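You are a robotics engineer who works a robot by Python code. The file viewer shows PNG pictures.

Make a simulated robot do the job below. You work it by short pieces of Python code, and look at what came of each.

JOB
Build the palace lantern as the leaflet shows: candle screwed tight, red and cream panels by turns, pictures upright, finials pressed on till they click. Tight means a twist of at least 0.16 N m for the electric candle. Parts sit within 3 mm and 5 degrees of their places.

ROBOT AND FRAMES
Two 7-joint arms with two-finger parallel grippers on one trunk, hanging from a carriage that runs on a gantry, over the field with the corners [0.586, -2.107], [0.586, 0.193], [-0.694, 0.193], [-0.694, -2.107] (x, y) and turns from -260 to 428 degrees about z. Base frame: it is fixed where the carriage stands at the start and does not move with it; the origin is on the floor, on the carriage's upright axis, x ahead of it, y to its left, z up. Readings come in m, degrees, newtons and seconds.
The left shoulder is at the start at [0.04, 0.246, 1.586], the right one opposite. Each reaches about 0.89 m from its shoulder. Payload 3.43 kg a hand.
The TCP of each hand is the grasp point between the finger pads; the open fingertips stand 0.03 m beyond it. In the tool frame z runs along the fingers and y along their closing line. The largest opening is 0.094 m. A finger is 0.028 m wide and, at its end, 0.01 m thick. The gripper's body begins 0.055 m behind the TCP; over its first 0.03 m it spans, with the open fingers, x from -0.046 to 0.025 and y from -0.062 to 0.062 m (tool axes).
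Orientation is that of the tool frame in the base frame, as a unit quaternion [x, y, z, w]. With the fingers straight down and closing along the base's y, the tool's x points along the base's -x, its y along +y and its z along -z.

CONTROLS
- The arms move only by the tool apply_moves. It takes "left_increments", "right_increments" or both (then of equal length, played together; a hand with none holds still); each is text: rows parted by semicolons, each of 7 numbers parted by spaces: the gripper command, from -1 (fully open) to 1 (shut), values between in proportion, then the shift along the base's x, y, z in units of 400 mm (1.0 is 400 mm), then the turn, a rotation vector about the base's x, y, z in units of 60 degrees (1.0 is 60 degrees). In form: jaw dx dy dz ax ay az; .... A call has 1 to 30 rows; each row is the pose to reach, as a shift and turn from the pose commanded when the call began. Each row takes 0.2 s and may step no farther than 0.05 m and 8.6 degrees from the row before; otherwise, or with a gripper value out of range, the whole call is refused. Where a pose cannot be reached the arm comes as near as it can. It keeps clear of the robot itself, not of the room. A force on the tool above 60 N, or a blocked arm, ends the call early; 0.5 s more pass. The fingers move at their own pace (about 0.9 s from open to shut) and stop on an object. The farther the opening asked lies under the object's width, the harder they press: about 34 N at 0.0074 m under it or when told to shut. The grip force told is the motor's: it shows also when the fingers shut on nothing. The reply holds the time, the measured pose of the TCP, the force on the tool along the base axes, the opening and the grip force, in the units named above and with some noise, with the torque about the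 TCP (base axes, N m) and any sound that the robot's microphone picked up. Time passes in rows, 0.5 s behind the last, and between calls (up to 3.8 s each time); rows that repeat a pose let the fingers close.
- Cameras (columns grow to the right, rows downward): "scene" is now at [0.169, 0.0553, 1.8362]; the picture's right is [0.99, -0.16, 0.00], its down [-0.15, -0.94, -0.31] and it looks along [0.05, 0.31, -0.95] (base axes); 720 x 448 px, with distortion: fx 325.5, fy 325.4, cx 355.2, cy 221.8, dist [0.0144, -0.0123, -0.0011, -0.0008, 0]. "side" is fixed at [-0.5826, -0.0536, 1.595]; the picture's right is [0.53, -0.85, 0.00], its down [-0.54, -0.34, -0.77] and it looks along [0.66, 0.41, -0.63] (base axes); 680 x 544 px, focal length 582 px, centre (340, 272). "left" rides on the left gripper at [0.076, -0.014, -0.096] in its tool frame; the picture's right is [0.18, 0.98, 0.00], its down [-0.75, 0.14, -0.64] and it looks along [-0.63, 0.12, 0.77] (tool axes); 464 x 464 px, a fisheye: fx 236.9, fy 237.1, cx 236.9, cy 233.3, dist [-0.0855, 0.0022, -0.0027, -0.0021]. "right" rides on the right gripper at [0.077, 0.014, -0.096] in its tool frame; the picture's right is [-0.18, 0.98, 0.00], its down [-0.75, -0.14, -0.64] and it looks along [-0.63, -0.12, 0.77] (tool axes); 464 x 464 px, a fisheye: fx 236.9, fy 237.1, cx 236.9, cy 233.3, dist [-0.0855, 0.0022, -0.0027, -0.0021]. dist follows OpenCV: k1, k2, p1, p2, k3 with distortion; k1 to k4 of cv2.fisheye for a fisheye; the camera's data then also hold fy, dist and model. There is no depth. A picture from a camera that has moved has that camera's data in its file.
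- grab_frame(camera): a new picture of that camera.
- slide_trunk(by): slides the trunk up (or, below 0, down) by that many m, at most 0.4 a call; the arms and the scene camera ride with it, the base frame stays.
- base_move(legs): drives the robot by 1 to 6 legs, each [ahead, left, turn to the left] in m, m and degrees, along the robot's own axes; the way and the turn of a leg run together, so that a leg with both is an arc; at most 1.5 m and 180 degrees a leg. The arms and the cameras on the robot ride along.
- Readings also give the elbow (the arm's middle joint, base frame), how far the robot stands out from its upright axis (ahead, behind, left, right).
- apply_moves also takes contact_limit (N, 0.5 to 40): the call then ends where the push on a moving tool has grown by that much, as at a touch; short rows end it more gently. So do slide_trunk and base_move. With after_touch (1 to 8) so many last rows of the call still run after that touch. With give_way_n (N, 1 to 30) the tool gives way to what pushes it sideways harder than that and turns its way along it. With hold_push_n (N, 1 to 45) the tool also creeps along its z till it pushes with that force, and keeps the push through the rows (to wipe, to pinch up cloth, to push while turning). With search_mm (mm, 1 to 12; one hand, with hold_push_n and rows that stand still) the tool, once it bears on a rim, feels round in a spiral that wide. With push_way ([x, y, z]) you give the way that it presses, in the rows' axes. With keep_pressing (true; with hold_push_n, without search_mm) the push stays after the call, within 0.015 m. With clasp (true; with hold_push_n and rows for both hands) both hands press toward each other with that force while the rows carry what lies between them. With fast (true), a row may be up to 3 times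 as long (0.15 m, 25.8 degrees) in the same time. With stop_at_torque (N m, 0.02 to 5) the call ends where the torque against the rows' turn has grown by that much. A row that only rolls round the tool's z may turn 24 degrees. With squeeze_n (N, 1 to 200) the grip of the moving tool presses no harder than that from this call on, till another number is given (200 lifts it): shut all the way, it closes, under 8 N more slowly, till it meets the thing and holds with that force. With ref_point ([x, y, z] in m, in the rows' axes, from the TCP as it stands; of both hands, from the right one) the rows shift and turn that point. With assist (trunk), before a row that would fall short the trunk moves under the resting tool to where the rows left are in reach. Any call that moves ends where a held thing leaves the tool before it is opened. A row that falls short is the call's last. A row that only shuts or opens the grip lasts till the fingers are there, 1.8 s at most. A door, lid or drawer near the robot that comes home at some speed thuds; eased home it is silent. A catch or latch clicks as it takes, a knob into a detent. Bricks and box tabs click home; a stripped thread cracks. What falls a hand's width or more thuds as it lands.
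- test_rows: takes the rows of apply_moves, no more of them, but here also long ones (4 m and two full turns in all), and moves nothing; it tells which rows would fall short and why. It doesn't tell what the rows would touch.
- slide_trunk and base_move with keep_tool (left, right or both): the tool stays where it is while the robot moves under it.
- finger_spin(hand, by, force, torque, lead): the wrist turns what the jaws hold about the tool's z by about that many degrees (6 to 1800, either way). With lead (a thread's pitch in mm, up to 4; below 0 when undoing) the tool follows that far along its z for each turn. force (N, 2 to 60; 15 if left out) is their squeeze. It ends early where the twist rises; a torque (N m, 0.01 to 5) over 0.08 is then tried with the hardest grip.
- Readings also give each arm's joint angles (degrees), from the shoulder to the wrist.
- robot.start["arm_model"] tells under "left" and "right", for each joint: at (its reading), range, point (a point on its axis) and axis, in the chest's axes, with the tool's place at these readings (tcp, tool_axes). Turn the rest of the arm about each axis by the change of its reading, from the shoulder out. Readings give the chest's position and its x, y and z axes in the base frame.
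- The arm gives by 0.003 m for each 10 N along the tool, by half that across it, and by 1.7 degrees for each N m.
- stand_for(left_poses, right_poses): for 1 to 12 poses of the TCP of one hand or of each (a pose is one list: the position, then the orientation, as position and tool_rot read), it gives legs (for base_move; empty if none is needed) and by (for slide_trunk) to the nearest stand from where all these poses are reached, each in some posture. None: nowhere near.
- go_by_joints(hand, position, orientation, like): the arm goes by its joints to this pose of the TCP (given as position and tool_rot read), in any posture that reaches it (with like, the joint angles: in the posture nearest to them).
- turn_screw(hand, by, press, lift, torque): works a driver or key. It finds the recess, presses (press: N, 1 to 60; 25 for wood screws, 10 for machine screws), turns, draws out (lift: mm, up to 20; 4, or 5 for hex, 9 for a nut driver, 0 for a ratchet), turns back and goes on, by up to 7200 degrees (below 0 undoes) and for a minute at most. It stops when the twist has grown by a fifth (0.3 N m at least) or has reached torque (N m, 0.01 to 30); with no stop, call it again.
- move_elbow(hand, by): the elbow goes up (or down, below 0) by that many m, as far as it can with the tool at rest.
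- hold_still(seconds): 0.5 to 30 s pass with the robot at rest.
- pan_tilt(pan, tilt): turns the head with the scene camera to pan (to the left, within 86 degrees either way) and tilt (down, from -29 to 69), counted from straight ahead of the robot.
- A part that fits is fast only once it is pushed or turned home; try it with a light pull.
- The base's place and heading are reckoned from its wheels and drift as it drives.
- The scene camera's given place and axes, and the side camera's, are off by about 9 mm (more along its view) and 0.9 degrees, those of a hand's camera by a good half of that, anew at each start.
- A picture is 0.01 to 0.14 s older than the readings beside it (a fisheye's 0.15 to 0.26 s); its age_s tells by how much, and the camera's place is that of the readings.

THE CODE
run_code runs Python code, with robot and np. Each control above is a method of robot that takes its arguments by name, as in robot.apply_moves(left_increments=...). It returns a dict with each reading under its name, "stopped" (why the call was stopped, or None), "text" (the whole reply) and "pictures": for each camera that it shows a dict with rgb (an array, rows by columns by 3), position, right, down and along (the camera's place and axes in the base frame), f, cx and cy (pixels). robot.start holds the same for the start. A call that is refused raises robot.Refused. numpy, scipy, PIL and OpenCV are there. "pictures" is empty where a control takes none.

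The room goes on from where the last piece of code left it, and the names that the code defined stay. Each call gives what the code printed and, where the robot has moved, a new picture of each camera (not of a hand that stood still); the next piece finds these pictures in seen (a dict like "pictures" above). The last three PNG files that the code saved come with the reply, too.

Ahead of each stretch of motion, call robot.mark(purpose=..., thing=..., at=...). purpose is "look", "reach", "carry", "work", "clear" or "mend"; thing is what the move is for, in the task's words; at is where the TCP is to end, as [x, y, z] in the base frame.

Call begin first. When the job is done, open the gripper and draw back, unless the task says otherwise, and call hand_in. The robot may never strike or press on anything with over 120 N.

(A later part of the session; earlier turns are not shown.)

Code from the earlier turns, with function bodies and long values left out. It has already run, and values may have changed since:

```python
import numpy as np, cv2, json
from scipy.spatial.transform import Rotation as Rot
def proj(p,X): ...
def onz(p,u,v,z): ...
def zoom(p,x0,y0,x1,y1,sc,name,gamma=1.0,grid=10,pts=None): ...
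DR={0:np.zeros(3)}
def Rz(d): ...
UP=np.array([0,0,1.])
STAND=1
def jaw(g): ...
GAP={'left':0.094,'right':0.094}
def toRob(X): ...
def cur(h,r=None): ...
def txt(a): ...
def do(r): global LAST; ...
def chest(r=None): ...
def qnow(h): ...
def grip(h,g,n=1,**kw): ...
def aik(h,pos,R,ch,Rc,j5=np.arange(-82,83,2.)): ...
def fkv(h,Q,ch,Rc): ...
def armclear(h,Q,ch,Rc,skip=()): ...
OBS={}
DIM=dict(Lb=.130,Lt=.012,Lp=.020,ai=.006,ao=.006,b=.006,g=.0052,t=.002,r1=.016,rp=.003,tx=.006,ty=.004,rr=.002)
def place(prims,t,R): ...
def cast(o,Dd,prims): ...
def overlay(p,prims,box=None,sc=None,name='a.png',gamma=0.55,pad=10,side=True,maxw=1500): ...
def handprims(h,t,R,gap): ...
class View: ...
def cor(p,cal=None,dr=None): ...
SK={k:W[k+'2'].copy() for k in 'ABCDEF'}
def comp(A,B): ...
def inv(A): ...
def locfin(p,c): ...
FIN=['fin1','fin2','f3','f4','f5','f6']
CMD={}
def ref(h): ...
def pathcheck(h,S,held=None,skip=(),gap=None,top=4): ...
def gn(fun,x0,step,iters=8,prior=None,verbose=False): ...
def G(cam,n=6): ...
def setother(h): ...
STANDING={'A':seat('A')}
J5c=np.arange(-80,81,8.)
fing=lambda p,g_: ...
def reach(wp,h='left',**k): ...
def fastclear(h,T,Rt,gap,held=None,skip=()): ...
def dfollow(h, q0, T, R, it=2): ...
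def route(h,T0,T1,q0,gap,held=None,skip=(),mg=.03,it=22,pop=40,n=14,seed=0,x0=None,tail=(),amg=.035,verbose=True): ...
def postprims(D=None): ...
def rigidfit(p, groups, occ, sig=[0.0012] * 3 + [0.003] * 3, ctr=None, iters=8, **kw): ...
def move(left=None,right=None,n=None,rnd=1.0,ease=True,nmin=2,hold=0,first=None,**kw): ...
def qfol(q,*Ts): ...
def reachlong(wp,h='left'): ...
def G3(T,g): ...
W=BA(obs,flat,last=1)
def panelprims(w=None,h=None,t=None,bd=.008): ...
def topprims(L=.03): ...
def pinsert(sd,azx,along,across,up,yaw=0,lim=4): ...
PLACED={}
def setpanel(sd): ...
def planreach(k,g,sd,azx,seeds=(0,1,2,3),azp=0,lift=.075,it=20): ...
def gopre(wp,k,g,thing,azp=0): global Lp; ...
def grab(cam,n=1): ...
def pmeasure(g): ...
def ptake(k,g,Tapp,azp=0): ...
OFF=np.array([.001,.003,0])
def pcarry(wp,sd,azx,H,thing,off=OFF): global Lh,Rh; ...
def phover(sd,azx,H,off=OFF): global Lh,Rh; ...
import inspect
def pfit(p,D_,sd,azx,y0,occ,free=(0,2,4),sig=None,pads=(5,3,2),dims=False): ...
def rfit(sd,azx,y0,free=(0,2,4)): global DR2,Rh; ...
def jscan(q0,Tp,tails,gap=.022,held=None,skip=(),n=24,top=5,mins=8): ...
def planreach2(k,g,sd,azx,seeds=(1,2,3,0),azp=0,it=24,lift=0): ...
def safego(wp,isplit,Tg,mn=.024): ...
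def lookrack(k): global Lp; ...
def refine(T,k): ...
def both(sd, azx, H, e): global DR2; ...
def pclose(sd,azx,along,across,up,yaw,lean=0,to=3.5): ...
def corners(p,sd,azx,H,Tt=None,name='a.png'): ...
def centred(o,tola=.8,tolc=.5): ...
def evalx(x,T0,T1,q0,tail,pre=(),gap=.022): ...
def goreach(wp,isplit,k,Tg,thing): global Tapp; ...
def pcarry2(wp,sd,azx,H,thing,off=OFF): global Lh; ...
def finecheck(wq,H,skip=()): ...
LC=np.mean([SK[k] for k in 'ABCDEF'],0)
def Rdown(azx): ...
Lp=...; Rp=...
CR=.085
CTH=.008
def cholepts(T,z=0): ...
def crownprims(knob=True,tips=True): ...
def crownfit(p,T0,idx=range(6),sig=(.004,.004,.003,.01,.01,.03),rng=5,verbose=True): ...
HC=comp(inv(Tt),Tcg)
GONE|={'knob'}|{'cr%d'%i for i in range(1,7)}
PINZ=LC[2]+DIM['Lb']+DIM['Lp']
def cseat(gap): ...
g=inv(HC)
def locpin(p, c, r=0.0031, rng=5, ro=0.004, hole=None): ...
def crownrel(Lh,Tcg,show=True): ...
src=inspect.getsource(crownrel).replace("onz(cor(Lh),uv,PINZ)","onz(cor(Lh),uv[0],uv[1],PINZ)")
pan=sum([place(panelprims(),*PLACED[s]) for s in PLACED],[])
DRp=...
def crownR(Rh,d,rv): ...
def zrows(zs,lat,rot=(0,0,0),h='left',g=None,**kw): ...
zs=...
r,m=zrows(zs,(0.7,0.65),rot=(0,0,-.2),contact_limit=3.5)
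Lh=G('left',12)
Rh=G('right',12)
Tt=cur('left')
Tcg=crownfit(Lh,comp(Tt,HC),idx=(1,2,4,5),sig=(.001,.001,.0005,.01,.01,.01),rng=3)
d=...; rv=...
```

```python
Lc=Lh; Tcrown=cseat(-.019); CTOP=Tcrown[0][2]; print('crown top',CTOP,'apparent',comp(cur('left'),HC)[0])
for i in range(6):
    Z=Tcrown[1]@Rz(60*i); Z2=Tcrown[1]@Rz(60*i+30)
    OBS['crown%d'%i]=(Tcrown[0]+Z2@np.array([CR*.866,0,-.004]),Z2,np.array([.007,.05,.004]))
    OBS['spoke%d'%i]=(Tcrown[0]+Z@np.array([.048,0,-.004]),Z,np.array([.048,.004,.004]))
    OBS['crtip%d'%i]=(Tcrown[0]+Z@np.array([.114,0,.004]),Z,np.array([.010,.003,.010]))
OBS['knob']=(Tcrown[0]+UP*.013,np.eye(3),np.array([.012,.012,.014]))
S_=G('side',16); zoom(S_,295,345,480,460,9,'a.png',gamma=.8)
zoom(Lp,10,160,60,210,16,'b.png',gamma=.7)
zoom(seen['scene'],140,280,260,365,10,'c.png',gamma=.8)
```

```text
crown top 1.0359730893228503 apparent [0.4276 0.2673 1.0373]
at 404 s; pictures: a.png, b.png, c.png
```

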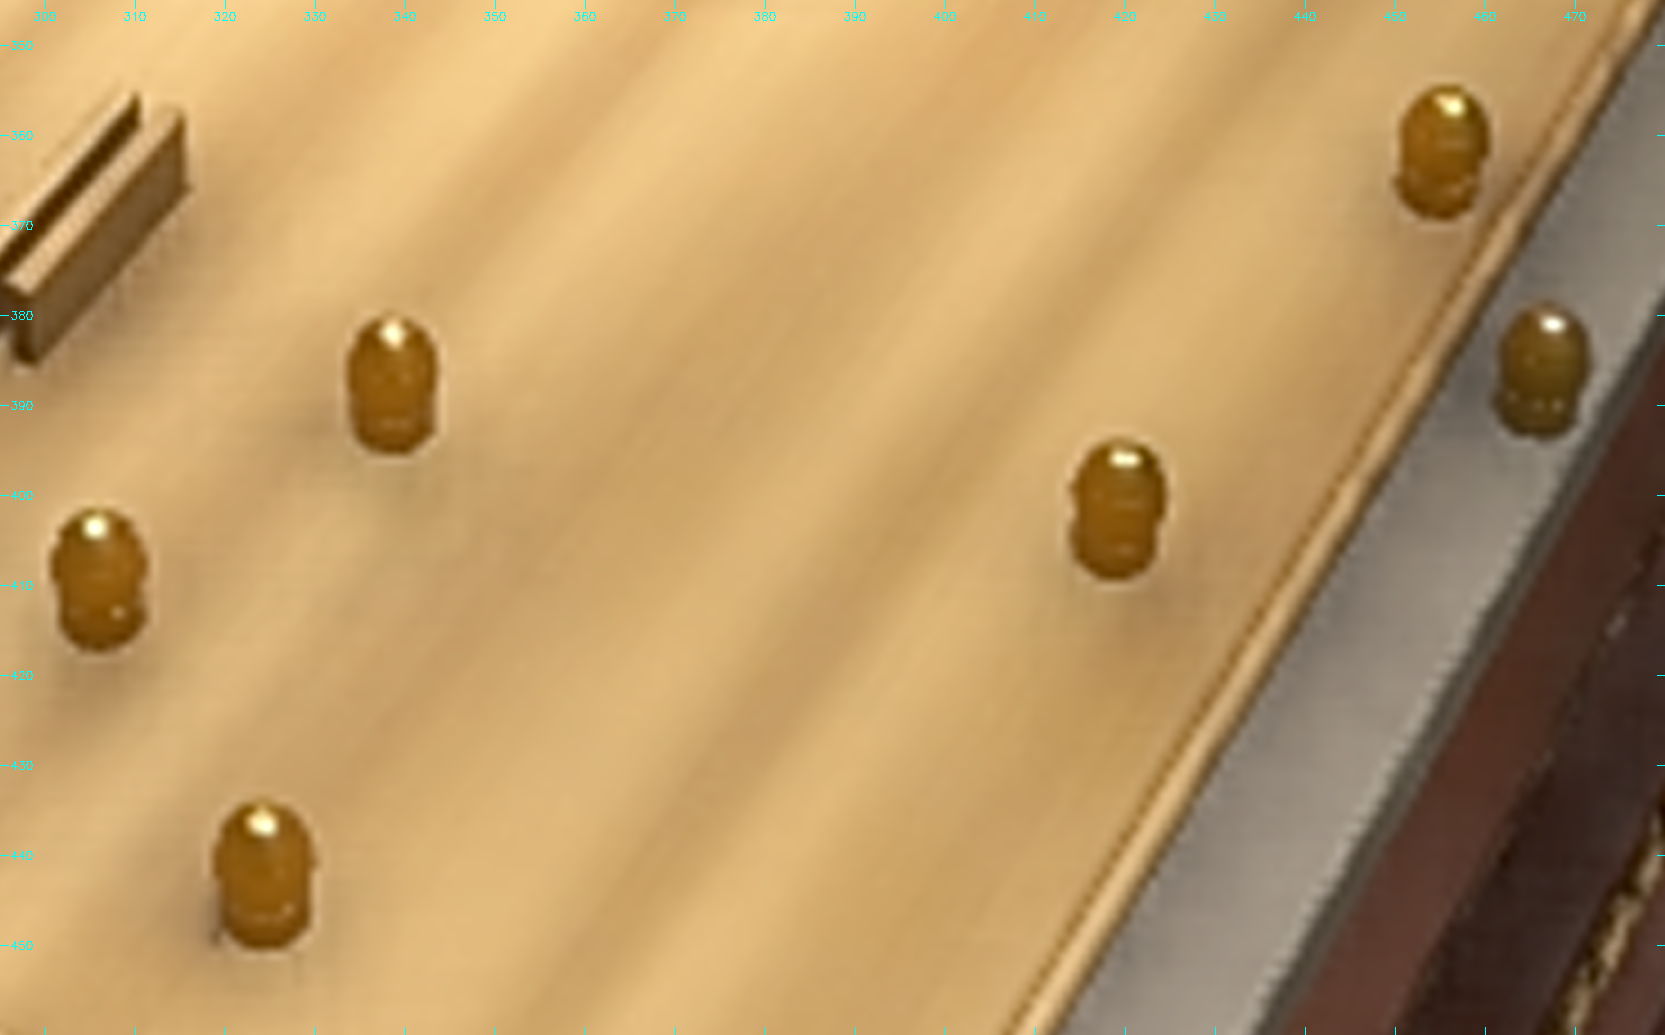

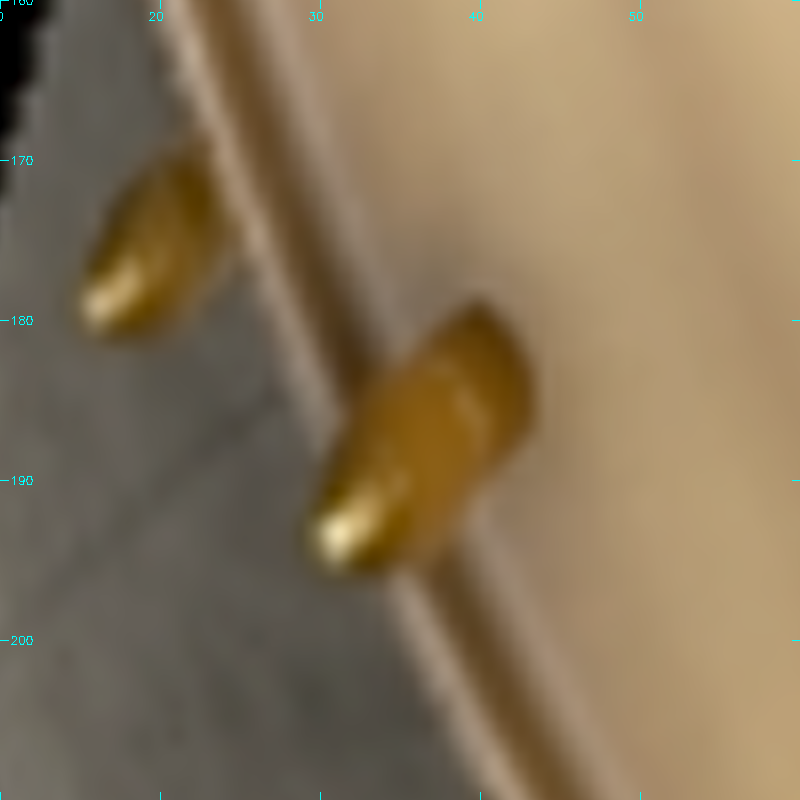

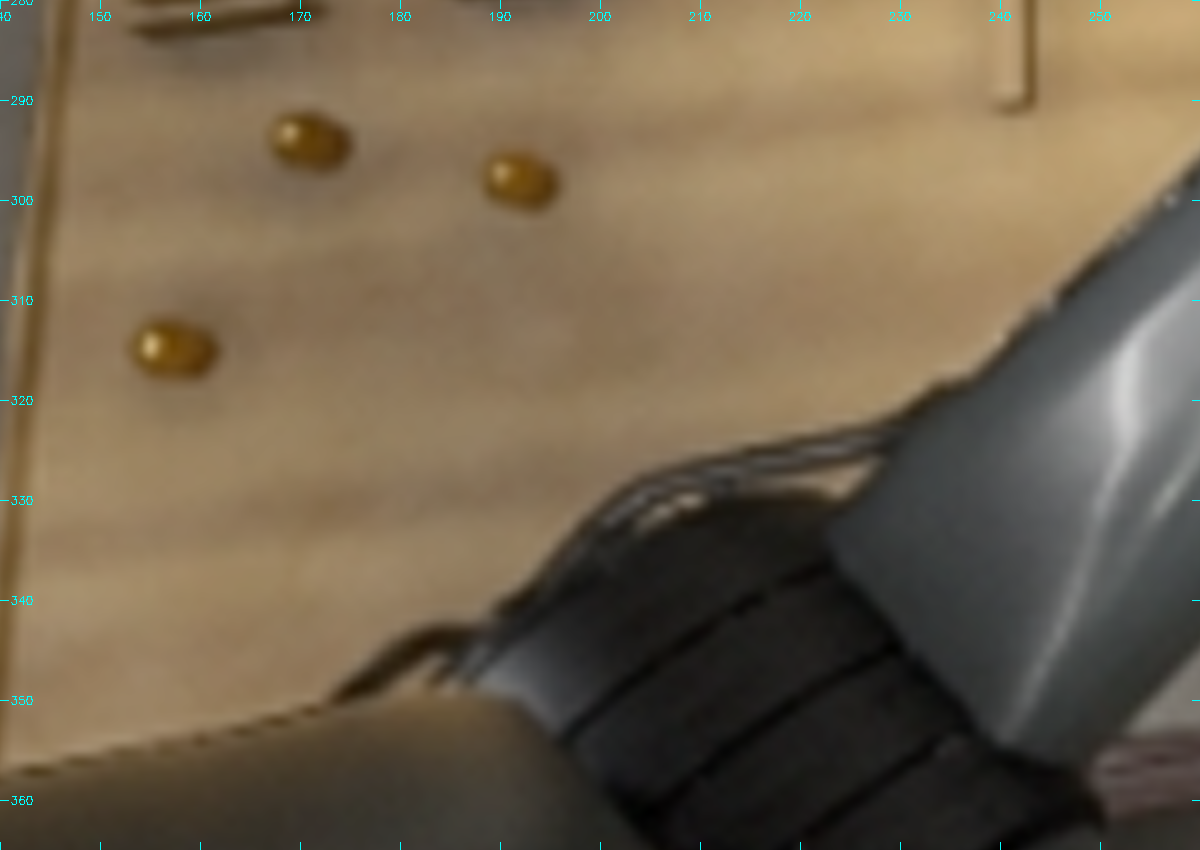

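```python
def bestlow(Ts):
    Q0=aik('left',*Ts[0],*chest(),J5c); best_=(-99,None); T=np.array([t[0] for t in Ts[1:]])[None]; R=np.array([t[1] for t in Ts[1:]])[None]
    P=fkv('left',Q0,*chest())[2]
    for q,p_ in zip(Q0,P):
        if abs(q[4])>45 or q[5]>-20: continue
        Q,err=dfollow('left',q,T,R,4); Q=np.r_[q[None],Q[0]]; env,body,lim=armclear('left',Q,*chest(),('lantern',))
        s=min(env.min()*600,body.min()*500,lim.min(),(Q[:,1].min()+10)*1.5,30)
        if s>best_[0]: best_=(s,q)
    return best_
FZ={k:(.858 if k=='fin2' else .862) for k in FIN}
for k in FIN:
    print(k,np.round(W[k][:2],3),end=': ')
    for az in(-60,-30,0,30,60,90):
        s,q=bestlow([(np.r_[W[k][:2],FZ[k]+.08],Rdown(az)),(np.r_[W[k][:2],FZ[k]+.033],Rdown(az))]); print('%d:%.0f'%(az,s),end=' ')
    print(q.round() if q is not None else '')
for k in 'ABCDEF':
    print(k,end=': ')
    for az in(-60,-30,0,30,60,90):
        s,q=bestlow([(np.r_[SK[k][:2],1.105],Rdown(az)),(np.r_[SK[k][:2],1.069],Rdown(az))]); print('%d:%.0f'%(az,s),end=' ')
    print(q.round() if q is not None else '')
```

```text
fin1 [0.066 0.128]: -60:30 -30:30 0:30 30:30 60:30 90:30 [-20.  56. -46. 103. -24. -44. 117.]
fin2 [0.033 0.095]: -60:30 -30:30 0:30 30:30 60:30 90:30 [-33.  54. -38. 103. -16. -42. 107.]
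f3 [-0.079  0.263]: -60:30 -30:30 0:30 30:30 60:30 90:30 [-33.  54.  -9.  83. -40. -24.  97.]
f4 [-0.14   0.283]: -60:23 -30:23 0:23 30:23 60:23 90:23 [-13.   5.  63.  74. -40. -68.  10.]
f5 [-0.174  0.228]: -60:15 -30:15 0:15 30:15 60:15 90:15 [-15.   0.  73.  77. -40. -68.  -1.]
f6 [-0.037  0.143]: -60:30 -30:30 0:30 30:30 60:30 90:30 [-30.  66. -43.  99. -16. -30. 114.]
A: -60:10 -30:10 0:10 30:10 60:10 90:10 [ 15.  -3. -12.  81.   0. -97.  46.]
B: -60:4 -30:4 0:4 30:4 60:4 90:4 [ 20.  -7. -18.  74.  -8. -95.  62.]
C: -60:5 -30:5 0:5 30:5 60:5 90:5 [ 12.  -7. -29.  84.   0. -98.  64.]
D: -60:15 -30:15 0:15 30:15 60:15 90:15 [  -1.    1.  -31.  101.    0. -100.   65.]
E: -60:15 -30:15 0:15 30:15 60:15 90:15 [  -8.    3.  -19.  108.    0. -100.   53.]
F: -60:15 -30:15 0:15 30:15 60:15 90:15 [   2.    1.  -12.   98.    8. -100.   38.]
at 404 s; pictures: none, as the robot has not moved
```

```python
FOFF=np.array([.0015,.002,0])
def planfin(k,azp,lift,gap0,seeds=(0,1,2,3),hov=.045,it=18,pin=None,azq=None):
    t1,R1=ref('left'); Tl=(t1+UP*lift,R1); ql=qfol(qnow('left'),Tl); setother('left'); GAP['left']=gap0
    Tg=(np.r_[W[k][:2],FZ[k]+.033]+FOFF,Rdown(azp)); Tp=(Tg[0]+UP*hov,Tg[1]); x0=np.zeros(12); x0[2]=.03; x0[5]=.04
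    for s in seeds:
        rw,bx,Q=route('left',Tl,Tp,ql,.034,tail=[Tg],it=it,seed=s,mg=.02,amg=.036,x0=x0)
        wp=[(t1+UP*lift*.75,R1,gap0),G3(Tl,gap0)]+[(a,b,.034) for a,b,c in rw]
        S,n,ok,t=reach(wp); ok2,t2=reachlong(wp+[G3(Tg,0)]); print(n,ok,ok2,t[:120],t2[:120])
        if ok and ok2: break
    pathcheck('left',S,gap=.034,top=5); print(np.array([w[0] for w in wp]).round(3)); print(Q[1::3].round())
    hc=fastclear('left',np.array([w[0] for w in wp[2:]]),np.array([w[1] for w in wp[2:]]),.034,None,()); print(hc.round(3))
    return wp,Tg,(ok and ok2 and hc.min()>.012)
wp,Tg,ok=planfin('f3',-30,.038,.034)
if ok:
    robot.mark(purpose='reach',thing='finial',at=[float(v) for v in toRob(Tg[0])])
    move(wp,first=.034); Lp=G('left',12); u=proj(cor(Lp),W['f3'])[0]; print(u); zoom(Lp,int(u[0])-30,int(u[1])-35,int(u[0])+30,int(u[1])+35,16,'a.png',gamma=.8)
```

```text
len 0.55 turn 33 dj 91 hand +0.002 env 0.052 body 0.071 lim 16 j2 3 pen 0.01 qend [-25.  21.  27.  70. -43. -46. -70.]
15 True True every row is in reach every row is in reach
[(('tip', 'knob'), (0.0037, 0)), (('tip', 'crtip0'), (0.0243, 3)), (('tip', 'f3'), (0.0264, 12)), (('tip', 'pinF'), (0.0283, 3)), (('finger', 'knob'), (0.0287, 0))]
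[[ 0.428  0.267  1.102]
 [ 0.428  0.267  1.111]
 [ 0.353  0.273  1.109]
 [ 0.285  0.276  1.09 ]
 [ 0.222  0.277  1.058]
 [ 0.163  0.275  1.022]
 [ 0.105  0.273  0.985]
 [ 0.047  0.27   0.956]
 [-0.013  0.267  0.939]
 [-0.078  0.265  0.94 ]]
[[ -3.   9. -19. 106. -14. -97. -60.]
 [-17.  22. -15. 111. -13. -83. -57.]
 [-28.  19.   1. 105. -20. -67. -62.]
 [-29.  16.  18.  92. -37. -56. -64.]
 [-28.  20.  32.  80. -52. -51. -63.]]
[0.037 0.028 0.068 0.09  0.082 0.053 0.038 0.027]
t 408.3 stopped: None
  left [-0.0793, 0.2614, 0.9387] F [0.3, -0.9, -0.8] T [0.01, -0.01, 0.01] gap 0.0339 grip 0.1 q [-29.0, 20.6, 31.0, 79.9, -52.3, -49.4, -62.0]
  left joints allow a turn about the tool's z of: [160.0, -360.0] | chest position: [0.2614, -0.1593, 1.6017]
  err mm [ 0.2 -1.2 -1.3] deg [ 0.11 -0.03  0.1 ]
[243.6384 167.7848]
at 408 s; pictures: scene, left, side, a.png
```

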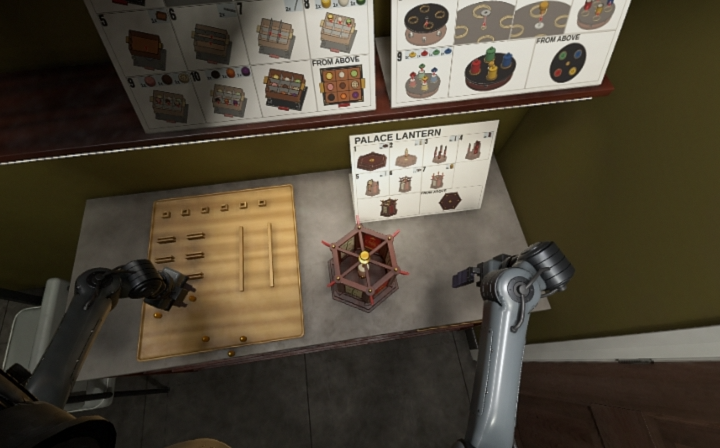

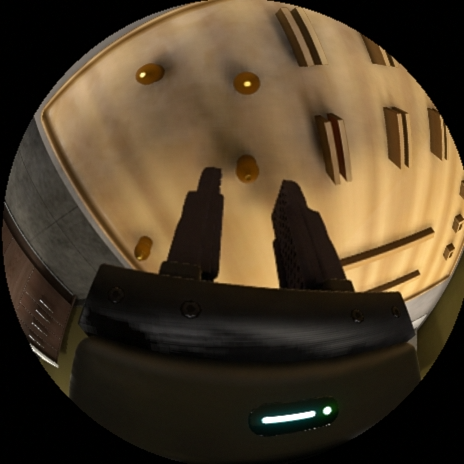

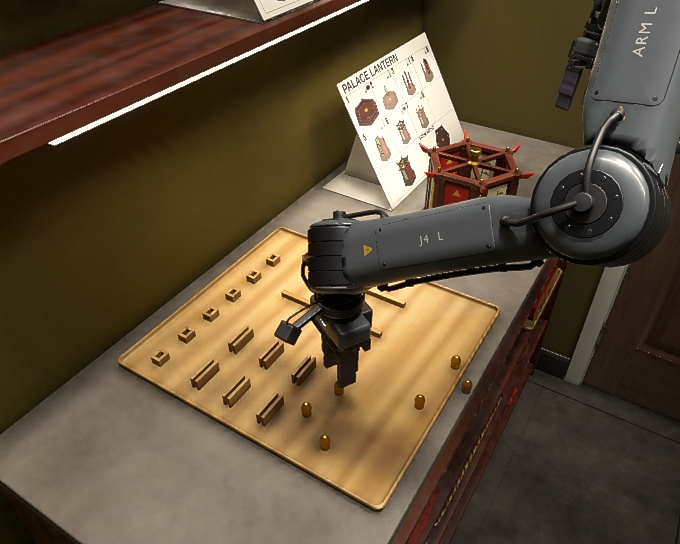

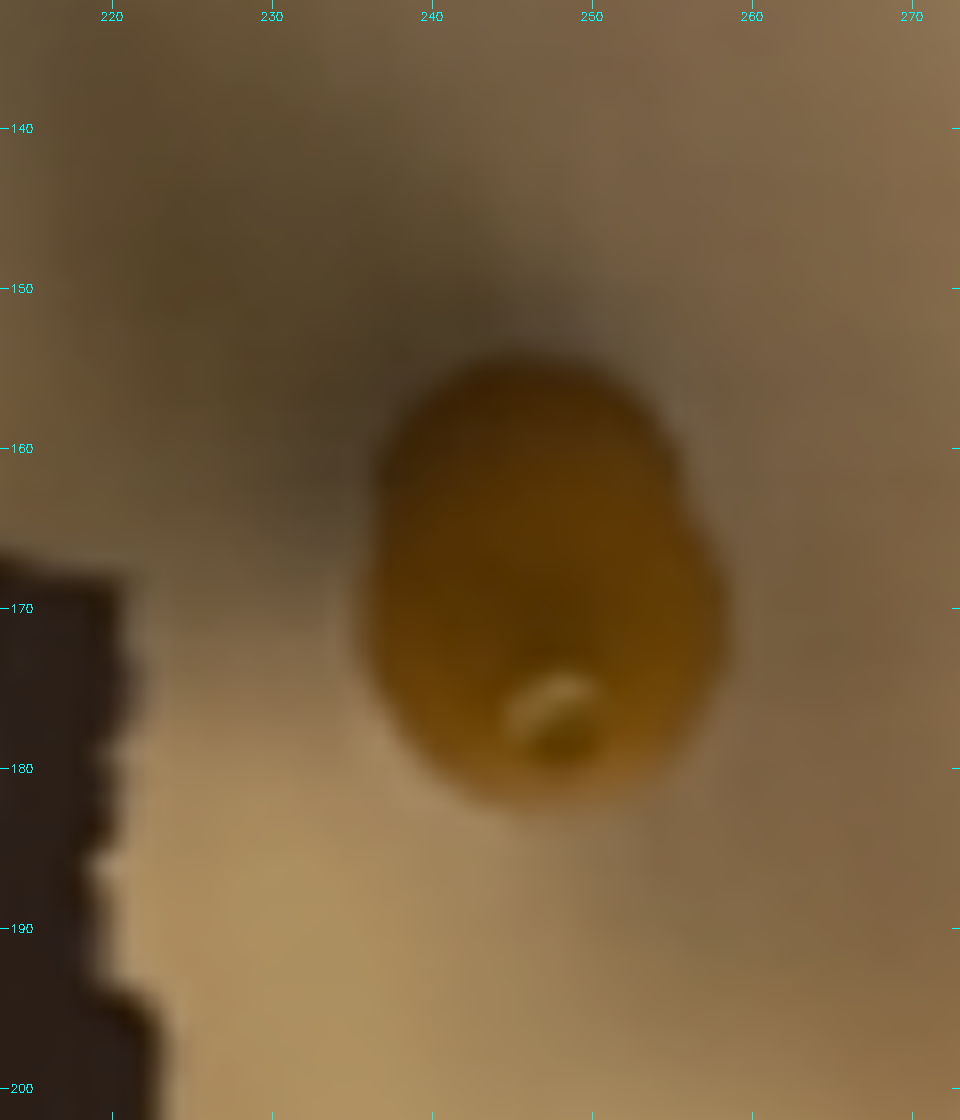

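```python
FD=dict(rf=.0075,hf=.007,rb=.0082,hb=.015,ht=.026)
def finprims(D=None):
    D=D or FD; I=np.eye(3); P=[('cyl',np.array([0,0,D['hf']/2]),I,np.array([D['rf'],D['rf'],D['hf']/2])),('cyl',np.array([0,0,D['hb']/2]),I,np.array([D['rf']*.8,D['rf']*.8,D['hb']/2]))]
    for a in(12,26,40,54,68):
        r=D['rb']*np.cos(np.radians(a-6)); h=D['rb']*np.sin(np.radians(a-3)); P.append(('cyl',np.array([0,0,D['hb']]),I,np.array([r,r,h])))
    P.append(('cyl',np.array([0,0,(D['hb']+D['ht'])/2]),I,np.array([.0018,.0018,(D['ht']-D['hb'])/2]))); return P
def res1(s,prims):
    if not hasattr(s,'qb'):
        V,U=np.nonzero(s.use); u=(U-U.mean())/U.std()/1.7; v=(V-V.mean())/V.std()/1.7; s.qb=np.c_[np.ones(len(u)),u,v,u*u,u*v,v*v]; s.cb=np.c_[s.qb,u**3,u*u*v,u*v*v,v**3]
    ids,_=cast(s.q['position'],s.D,prims); C=s.B@(np.bincount(s.pix,weights=ids>0,minlength=len(s.bi))/s.ss**2)
    A=np.c_[s.cb*(1-C)[:,None],s.qb*C[:,None]]; x=np.linalg.solve(A.T@A+np.diag(np.r_[1e-4,[.02]*5,[.1]*4,1e-4,[.05]*5]),A.T@s.Y); return (A@x-s.Y).ravel()
def finfit(p,T0,occ=None,axes=None,pads=(6,4),keep=None,sig=.004):
    axes=np.eye(3)[:2] if axes is None else np.array(axes); x=np.zeros(len(axes)); tf=lambda x:(T0[0]+x@axes,T0[1])
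    for pad in pads:
        v=View(p,place(finprims(),*tf(x)),occ=occ,pad=pad,grow=2,keep=keep)
        x,sd,c_,rms=gn(lambda y:res1(v,place(finprims(),*tf(y))),x,[.0004]*len(x),8,(np.zeros(len(x)),np.full(len(x),sig)))
    return tf(x),x,rms
fa={}
for k in ('f3','f4','f5','f6'):
    uv,_,_=locfin(Lp,W[k]); c=onz(cor(Lp),uv[0],uv[1],.8735); fa[k],x,rms=finfit(Lp,(np.r_[c[:2],.862],np.eye(3)),fing(Lp,.034)); print(k,((fa[k][0]-W[k])[:2]*1000).round(2),rms)
fs={}
for k in ('f4','f5','f6','fin1','f3'):
    uv,_,_=locfin(S_,W[k]); c=onz(cor(S_),uv[0],uv[1],.8735); fs[k],x,rms=finfit(S_,(np.r_[c[:2],.862],np.eye(3)),pads=(3,))
items=[(Lp,fa[k],fing(Lp,.034)) for k in fa]+[(S_,fs[k],None) for k in fs]; ks=list(FD)
Vs=[View(p,place(finprims(),*T),occ=o,pad=4 if p is Lp else 3,grow=2) for p,T,o in items]
def fun(y):
    D=dict(zip(ks,y[:5])); pr=finprims(D); return np.concatenate([res1(v,place(pr,T[0]+np.r_[y[5+2*i:7+2*i],0],T[1])) for i,(v,(p,T,o)) in enumerate(zip(Vs,items))])
y0=np.r_[[FD[k] for k in ks],np.zeros(2*len(items))]; y,sd,c_,rms=gn(fun,y0,[.0004]*len(y0),10,(y0,np.full(len(y0),.003))); print(dict(zip(ks,(y[:5]*1000).round(2))),(sd[:5]*1000).round(2),rms)
FD.update(dict(zip(ks,y[:5]))); Tf,x,rms=finfit(Lp,fa['f3'],fing(Lp,.034)); print(((Tf[0]-W['f3'])*1000).round(2))
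u=proj(cor(Lp),Tf[0]+UP*.012)[0].astype(int); overlay(Lp,place(finprims(),*Tf),name='a.png',box=(u[0]-20,u[1]-22,u[0]+20,u[1]+22),sc=16)
T6,x,rms=finfit(Lp,fa['f6'],fing(Lp,.034)); u=proj(cor(Lp),T6[0]+UP*.012)[0].astype(int); overlay(Lp,place(finprims(),*T6),name='b.png',box=(u[0]-18,u[1]-20,u[0]+18,u[1]+20),sc=16)
T6,x,rms=finfit(S_,fs['f5'],pads=(3,)); u=proj(cor(S_),T6[0]+UP*.012)[0].astype(int); overlay(S_,place(finprims(),*T6),name='c.png',box=(u[0]-10,u[1]-12,u[0]+10,u[1]+12),sc=26)
```

```text
f3 [1.31 1.93] 0.01935215543868765
f4 [1.36 1.92] 0.0767711613844027
f5 [1.18 1.43] 0.07697180554519367
f6 [2.4  0.49] 0.0367037927842598
{'rf': np.float64(7.18), 'hf': np.float64(7.89), 'rb': np.float64(8.03), 'hb': np.float64(15.46), 'ht': np.float64(25.09)} [0.13 2.68 0.11 0.41 1.66] 0.06017307997156944
[  1.19   1.98 -11.46]
at 408 s; pictures: a.png, b.png, c.png
```

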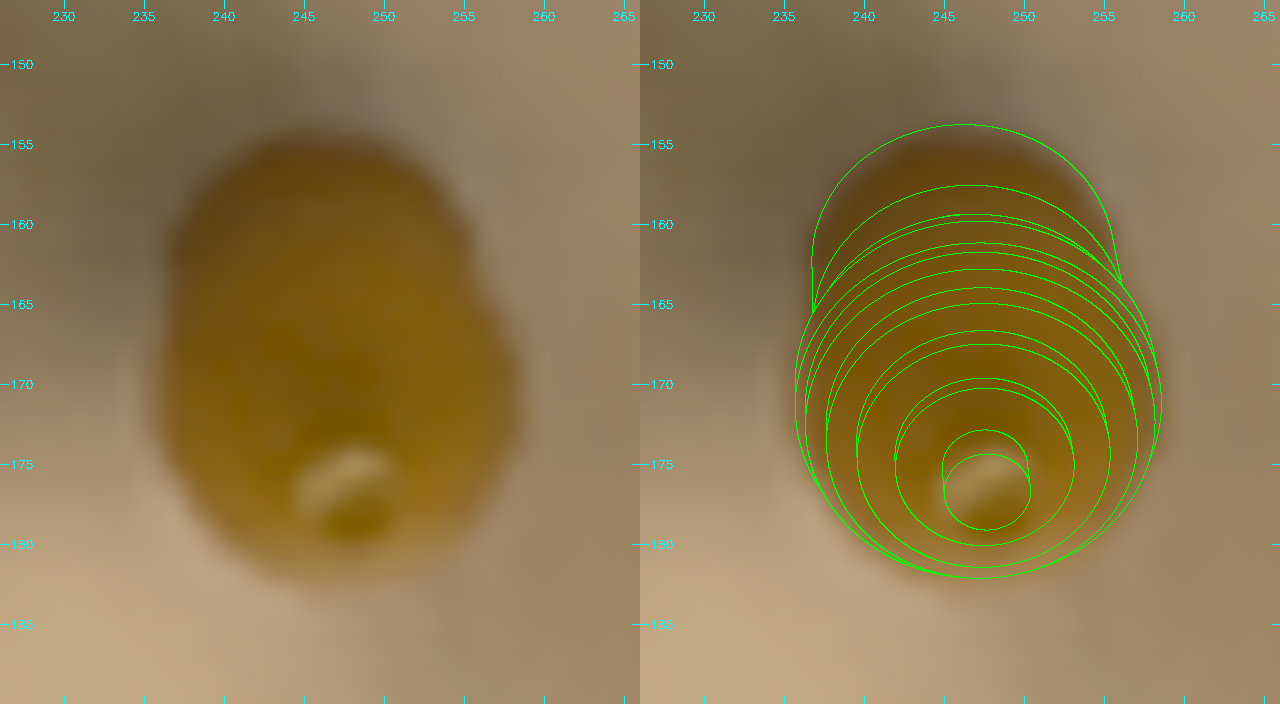

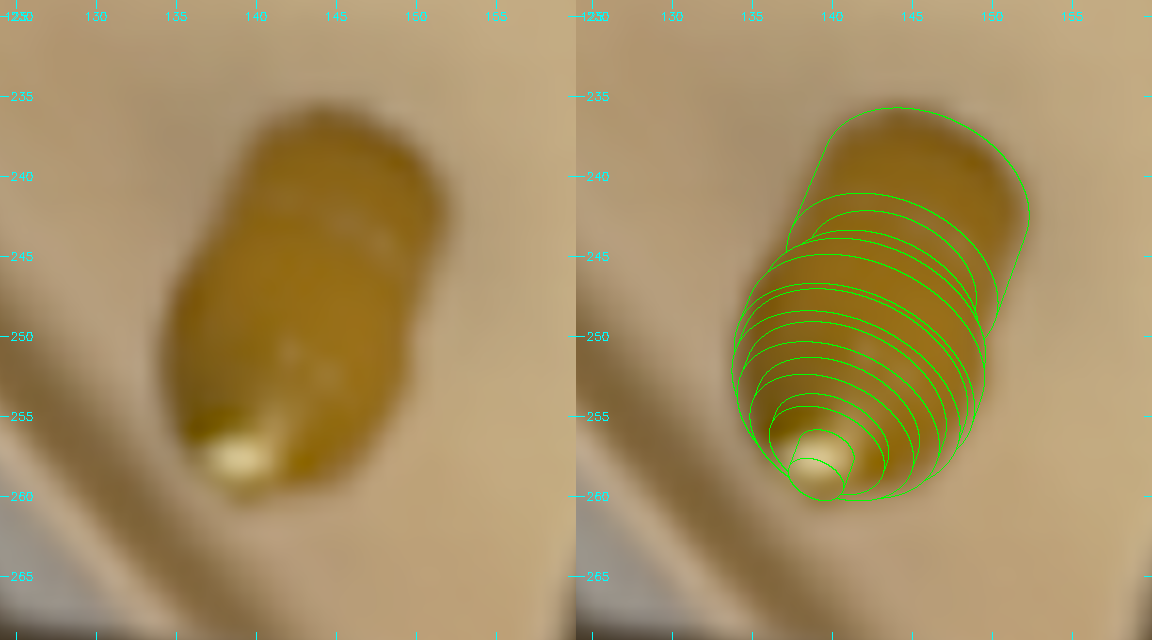

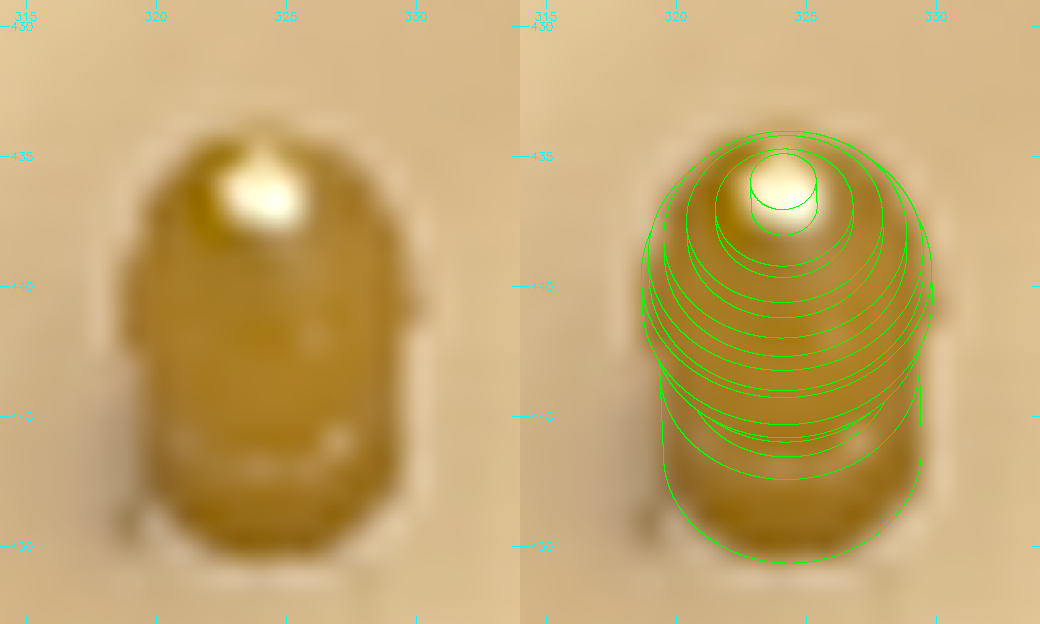

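```python
def finmeasure(p,HF0,show='a.png'):
    Tt=cur('left'); T0=comp(Tt,HF0); occ=[('box',Tt[0]+Tt[1]@np.array([0,s*(.008+.005),.0175]),Tt[1],np.array([.014,.005,.0128])) for s in(1,-1)]+handprims('left',*Tt,.016)
    T,x,rms=finfit(p,T0,occ,axes=[Tt[1][:,0],Tt[1][:,1]],pads=(5,4),sig=.002); HF=comp(inv(Tt),T); print('finial in tool',(HF[0]*1000).round(2),'rms %.3f'%rms)
    u=proj(cor(p),T[0]+T[1][:,2]*.012)[0].astype(int)
    if show: overlay(p,place(finprims(),*T),name=show,box=(u[0]-26,u[1]-36,u[0]+26,u[1]+30),sc=13)
    return HF
def fintake(Tf,azp,grip_h=.033):
    tg=Tf[0]+UP*grip_h+.5*(ref('left')[0]-cur('left')[0]); Rg=Rdown(azp)
    move([(tg+UP*.022,Rg,.03),(tg,Rg,.026)],n=5); grip('left',0.0,n=2,squeeze_n=40)
    Tt=cur('left'); HF0=(np.array([0,0,Tt[0][2]-Tf[0][2]]),np.diag([1.,-1,-1])); p=G('left',12); return finmeasure(p,HF0),p
HF,Lg=fintake(Tf,-30)
```

```text
t 409.5 stopped: None
  left [-0.0806, 0.2621, 0.8968] F [0.9, -0.4, 0.4] T [0.01, -0.02, 0.0] gap 0.0267 grip 0.0 q [-25.7, 22.1, 25.4, 70.0, -43.5, -44.3, -68.1]
  left joints allow a turn about the tool's z of: [170.0, -360.0] | chest position: [0.2614, -0.1593, 1.6017]
  err mm [-0.8 -0.8  1.5] deg [ 0.08 -0.14  0.1 ]
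t 410.5 stopped: None
  left [-0.0805, 0.2623, 0.8969] F [0.2, 1.0, 0.2] T [0.03, -0.01, 0.01] gap 0.0151 grip 33.9 q [-25.7, 22.1, 25.4, 70.0, -43.5, -44.3, -68.1]
  left joints allow a turn about the tool's z of: [170.0, -360.0] | chest position: [0.2614, -0.1593, 1.6017]
finial in tool [-0.48  0.9  34.9 ] rms 0.026
at 411 s; pictures: scene, left, side, a.png
```

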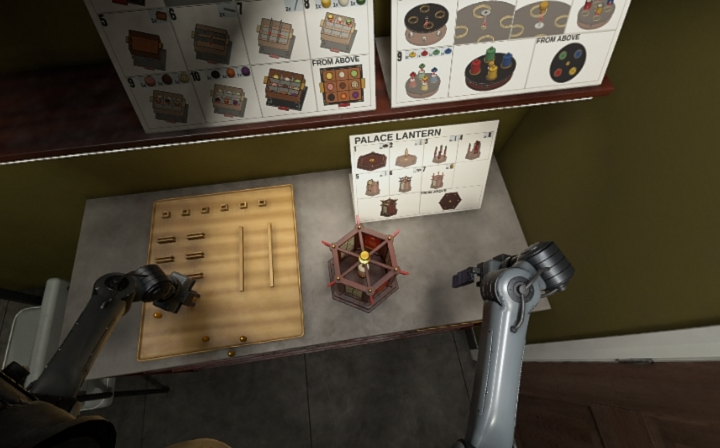

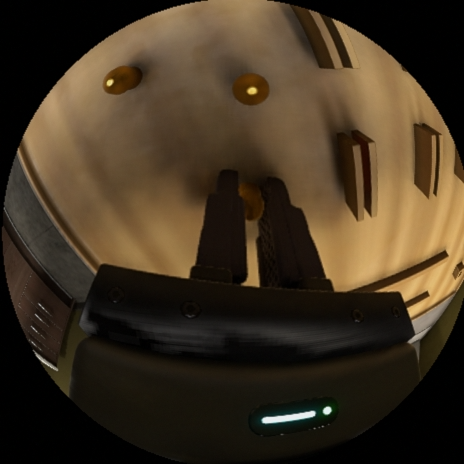

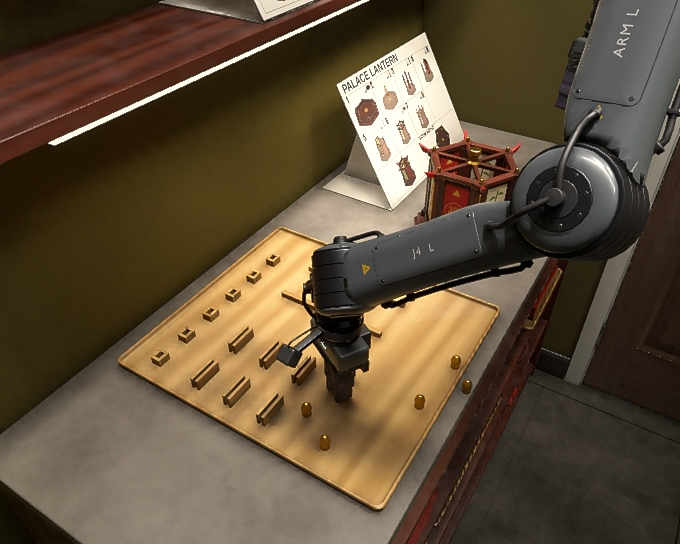

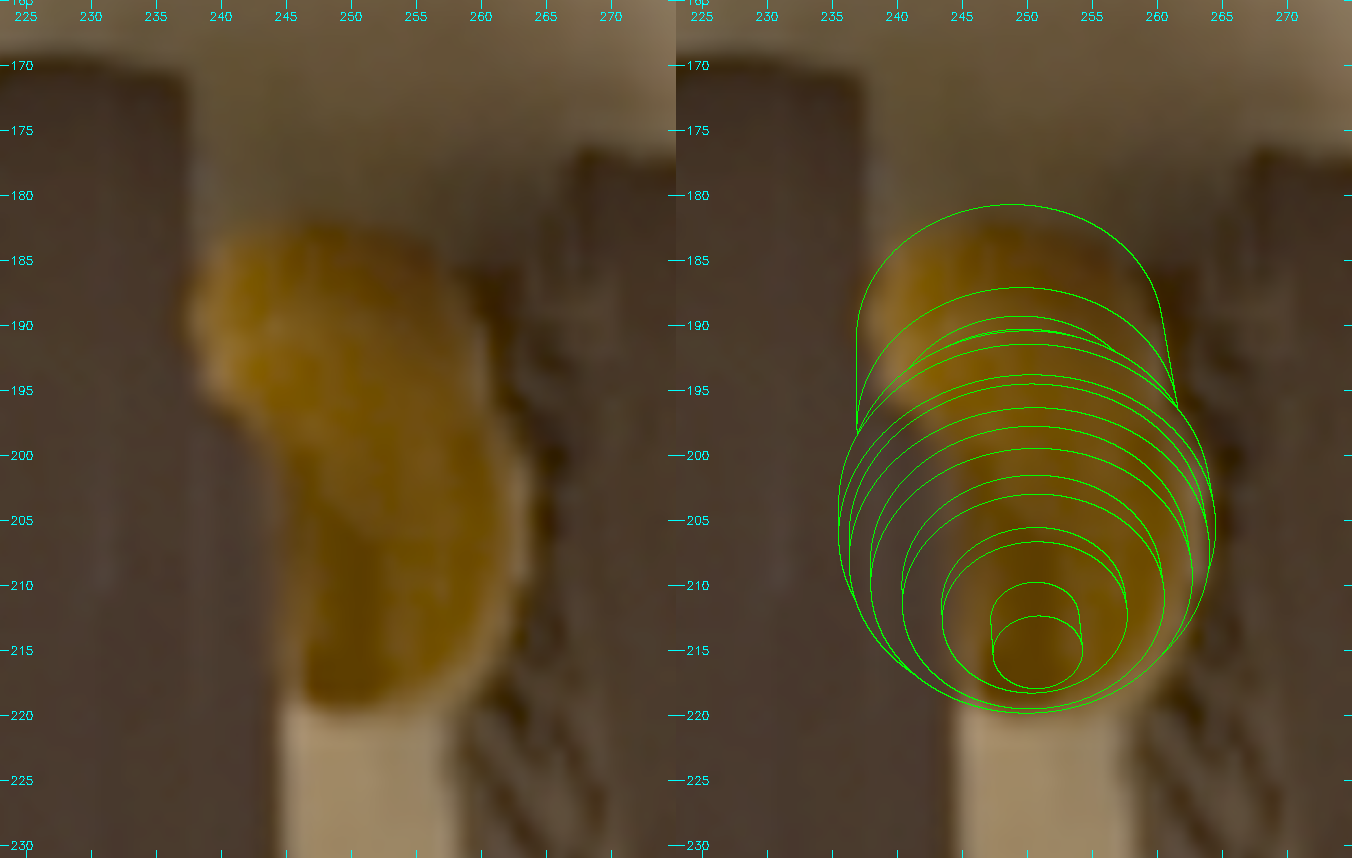

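```python
HF=(np.array([-.0006,.0001,.0342]),HF[1]); FPL={}
heldf=lambda HF:np.repeat(np.array([[a*.007,b*.007,0] for a,b in((1,0),(-1,0),(0,1),(0,-1))])@HF[1].T+HF[0],4,0)
def ftool(pin,gap,az,HF,off=0): R=Rdown(az); return np.r_[SK[pin][:2],PINZ+gap]+off-R@HF[0],R
def fincarryplan(k,pin,az,HF,off,hov=.013,top=.032,seeds=(0,1,2,3),it=18):
    OBS.pop(k,None); GONE.add(k); t1,R1=ref('left'); Tl=(t1+UP*.03,R1); Tq=ftool(pin,top,az,HF,off); Th=ftool(pin,hov,az,HF,off); Ts=ftool(pin,-.014,az,HF,off); setother('left')
    x0=np.zeros(12); x0[2]=.04; x0[5]=.05
    for s in seeds:
        rw,bx,Q=route('left',Tl,Tq,qfol(qnow('left'),Tl),.016,heldf(HF),tail=[Th,Ts],it=it,mg=.018,seed=s,x0=x0,amg=.036)
        wp=[(t1+UP*.022,R1,0.0),G3(Tl,0.0)]+[(a,b,0.0) for a,b,c in rw]+[G3(Th,0.0)]
        ok,t=reachlong(wp+[G3(Ts,0)]); S,n,ok2,t2=reach(wp); print(n,ok,ok2,t[:150],t2[:150])
        if ok and ok2: break
    pathcheck('left',S,heldf(HF),gap=.016,top=6); print(np.array([w[0] for w in wp]).round(3)); print(Q[1::3].round())
    hc=fastclear('left',np.array([w[0] for w in wp[2:-1]]),np.array([w[1] for w in wp[2:-1]]),.016,heldf(HF),()); print(hc.round(3))
    return wp,(ok and ok2 and hc.min()>.012)
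off=np.array([.0014,.0026,0.0003])
wp,ok=fincarryplan('f3','C',-30,HF,off)
if ok:
    robot.mark(purpose='carry',thing='finial',at=[float(v) for v in toRob(ftool('C',-.011,-30,HF,off)[0])])
    move(wp,nmin=19); Lh=G('left',12); Rh=G('right',12)
    zoom(Lh,215,140,285,230,14,'a.png',gamma=.75); u=proj(cor(Rh),np.r_[SK['C'][:2],PINZ+.008])[0].astype(int); zoom(Rh,u[0]-25,u[1]-25,u[0]+35,u[1]+30,16,'b.png',gamma=.75)
```

```text
len 0.62 turn 23 dj 98 hand +0.001 env 0.093 body 0.018 lim 15 j2 -7 pen 0.31 qend [ 12.  -6. -28.  78.  -5. -92. -53.]
17 True True every row is in reach every row is in reach
[(('held', 'pinC'), (0.0141, 16)), (('tip', 'crtip3'), (0.0157, 16)), (('held', 'crtip3'), (0.0158, 16)), (('tip', 'crtip1'), (0.0172, 10)), (('tip', 'pinC'), (0.0183, 16)), (('tip', 'knob'), (0.0184, 11))]
[[-0.078  0.265  0.918]
 [-0.078  0.265  0.926]
 [-0.017  0.251  0.938]
 [ 0.046  0.243  0.963]
 [ 0.112  0.24   0.996]
 [ 0.181  0.239  1.033]
 [ 0.254  0.239  1.068]
 [ 0.331  0.238  1.096]
 [ 0.413  0.233  1.113]
 [ 0.501  0.224  1.113]
 [ 0.501  0.224  1.094]]
[[-33.  16.  22.  91. -37. -51. -65.]
 [-34.  14.   8. 107. -21. -63. -64.]
 [-24.  16. -10. 114.  -9. -81. -60.]
 [ -6.   8. -23. 108.  -6. -97. -55.]
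 [ 11.  -7. -27.  86.  -5. -99. -53.]]
[0.062 0.059 0.096 0.093 0.061 0.015 0.019 0.032]
t 414.8 stopped: None
  left [0.4979, 0.2233, 1.0948] F [-1.3, -0.7, -0.1] T [-0.03, 0.03, -0.02] gap 0.0151 grip 33.8 q [11.5, -6.9, -26.3, 82.7, -9.1, -95.9, -49.9]
  left joints allow a turn about the tool's z of: [100.0, -160.0] | chest position: [0.2614, -0.1593, 1.6015]
  err mm [-1.   0.2  0.3] deg [ 0.08 -0.14 -0.23]
at 415 s; pictures: scene, left, side, a.png, b.png
```

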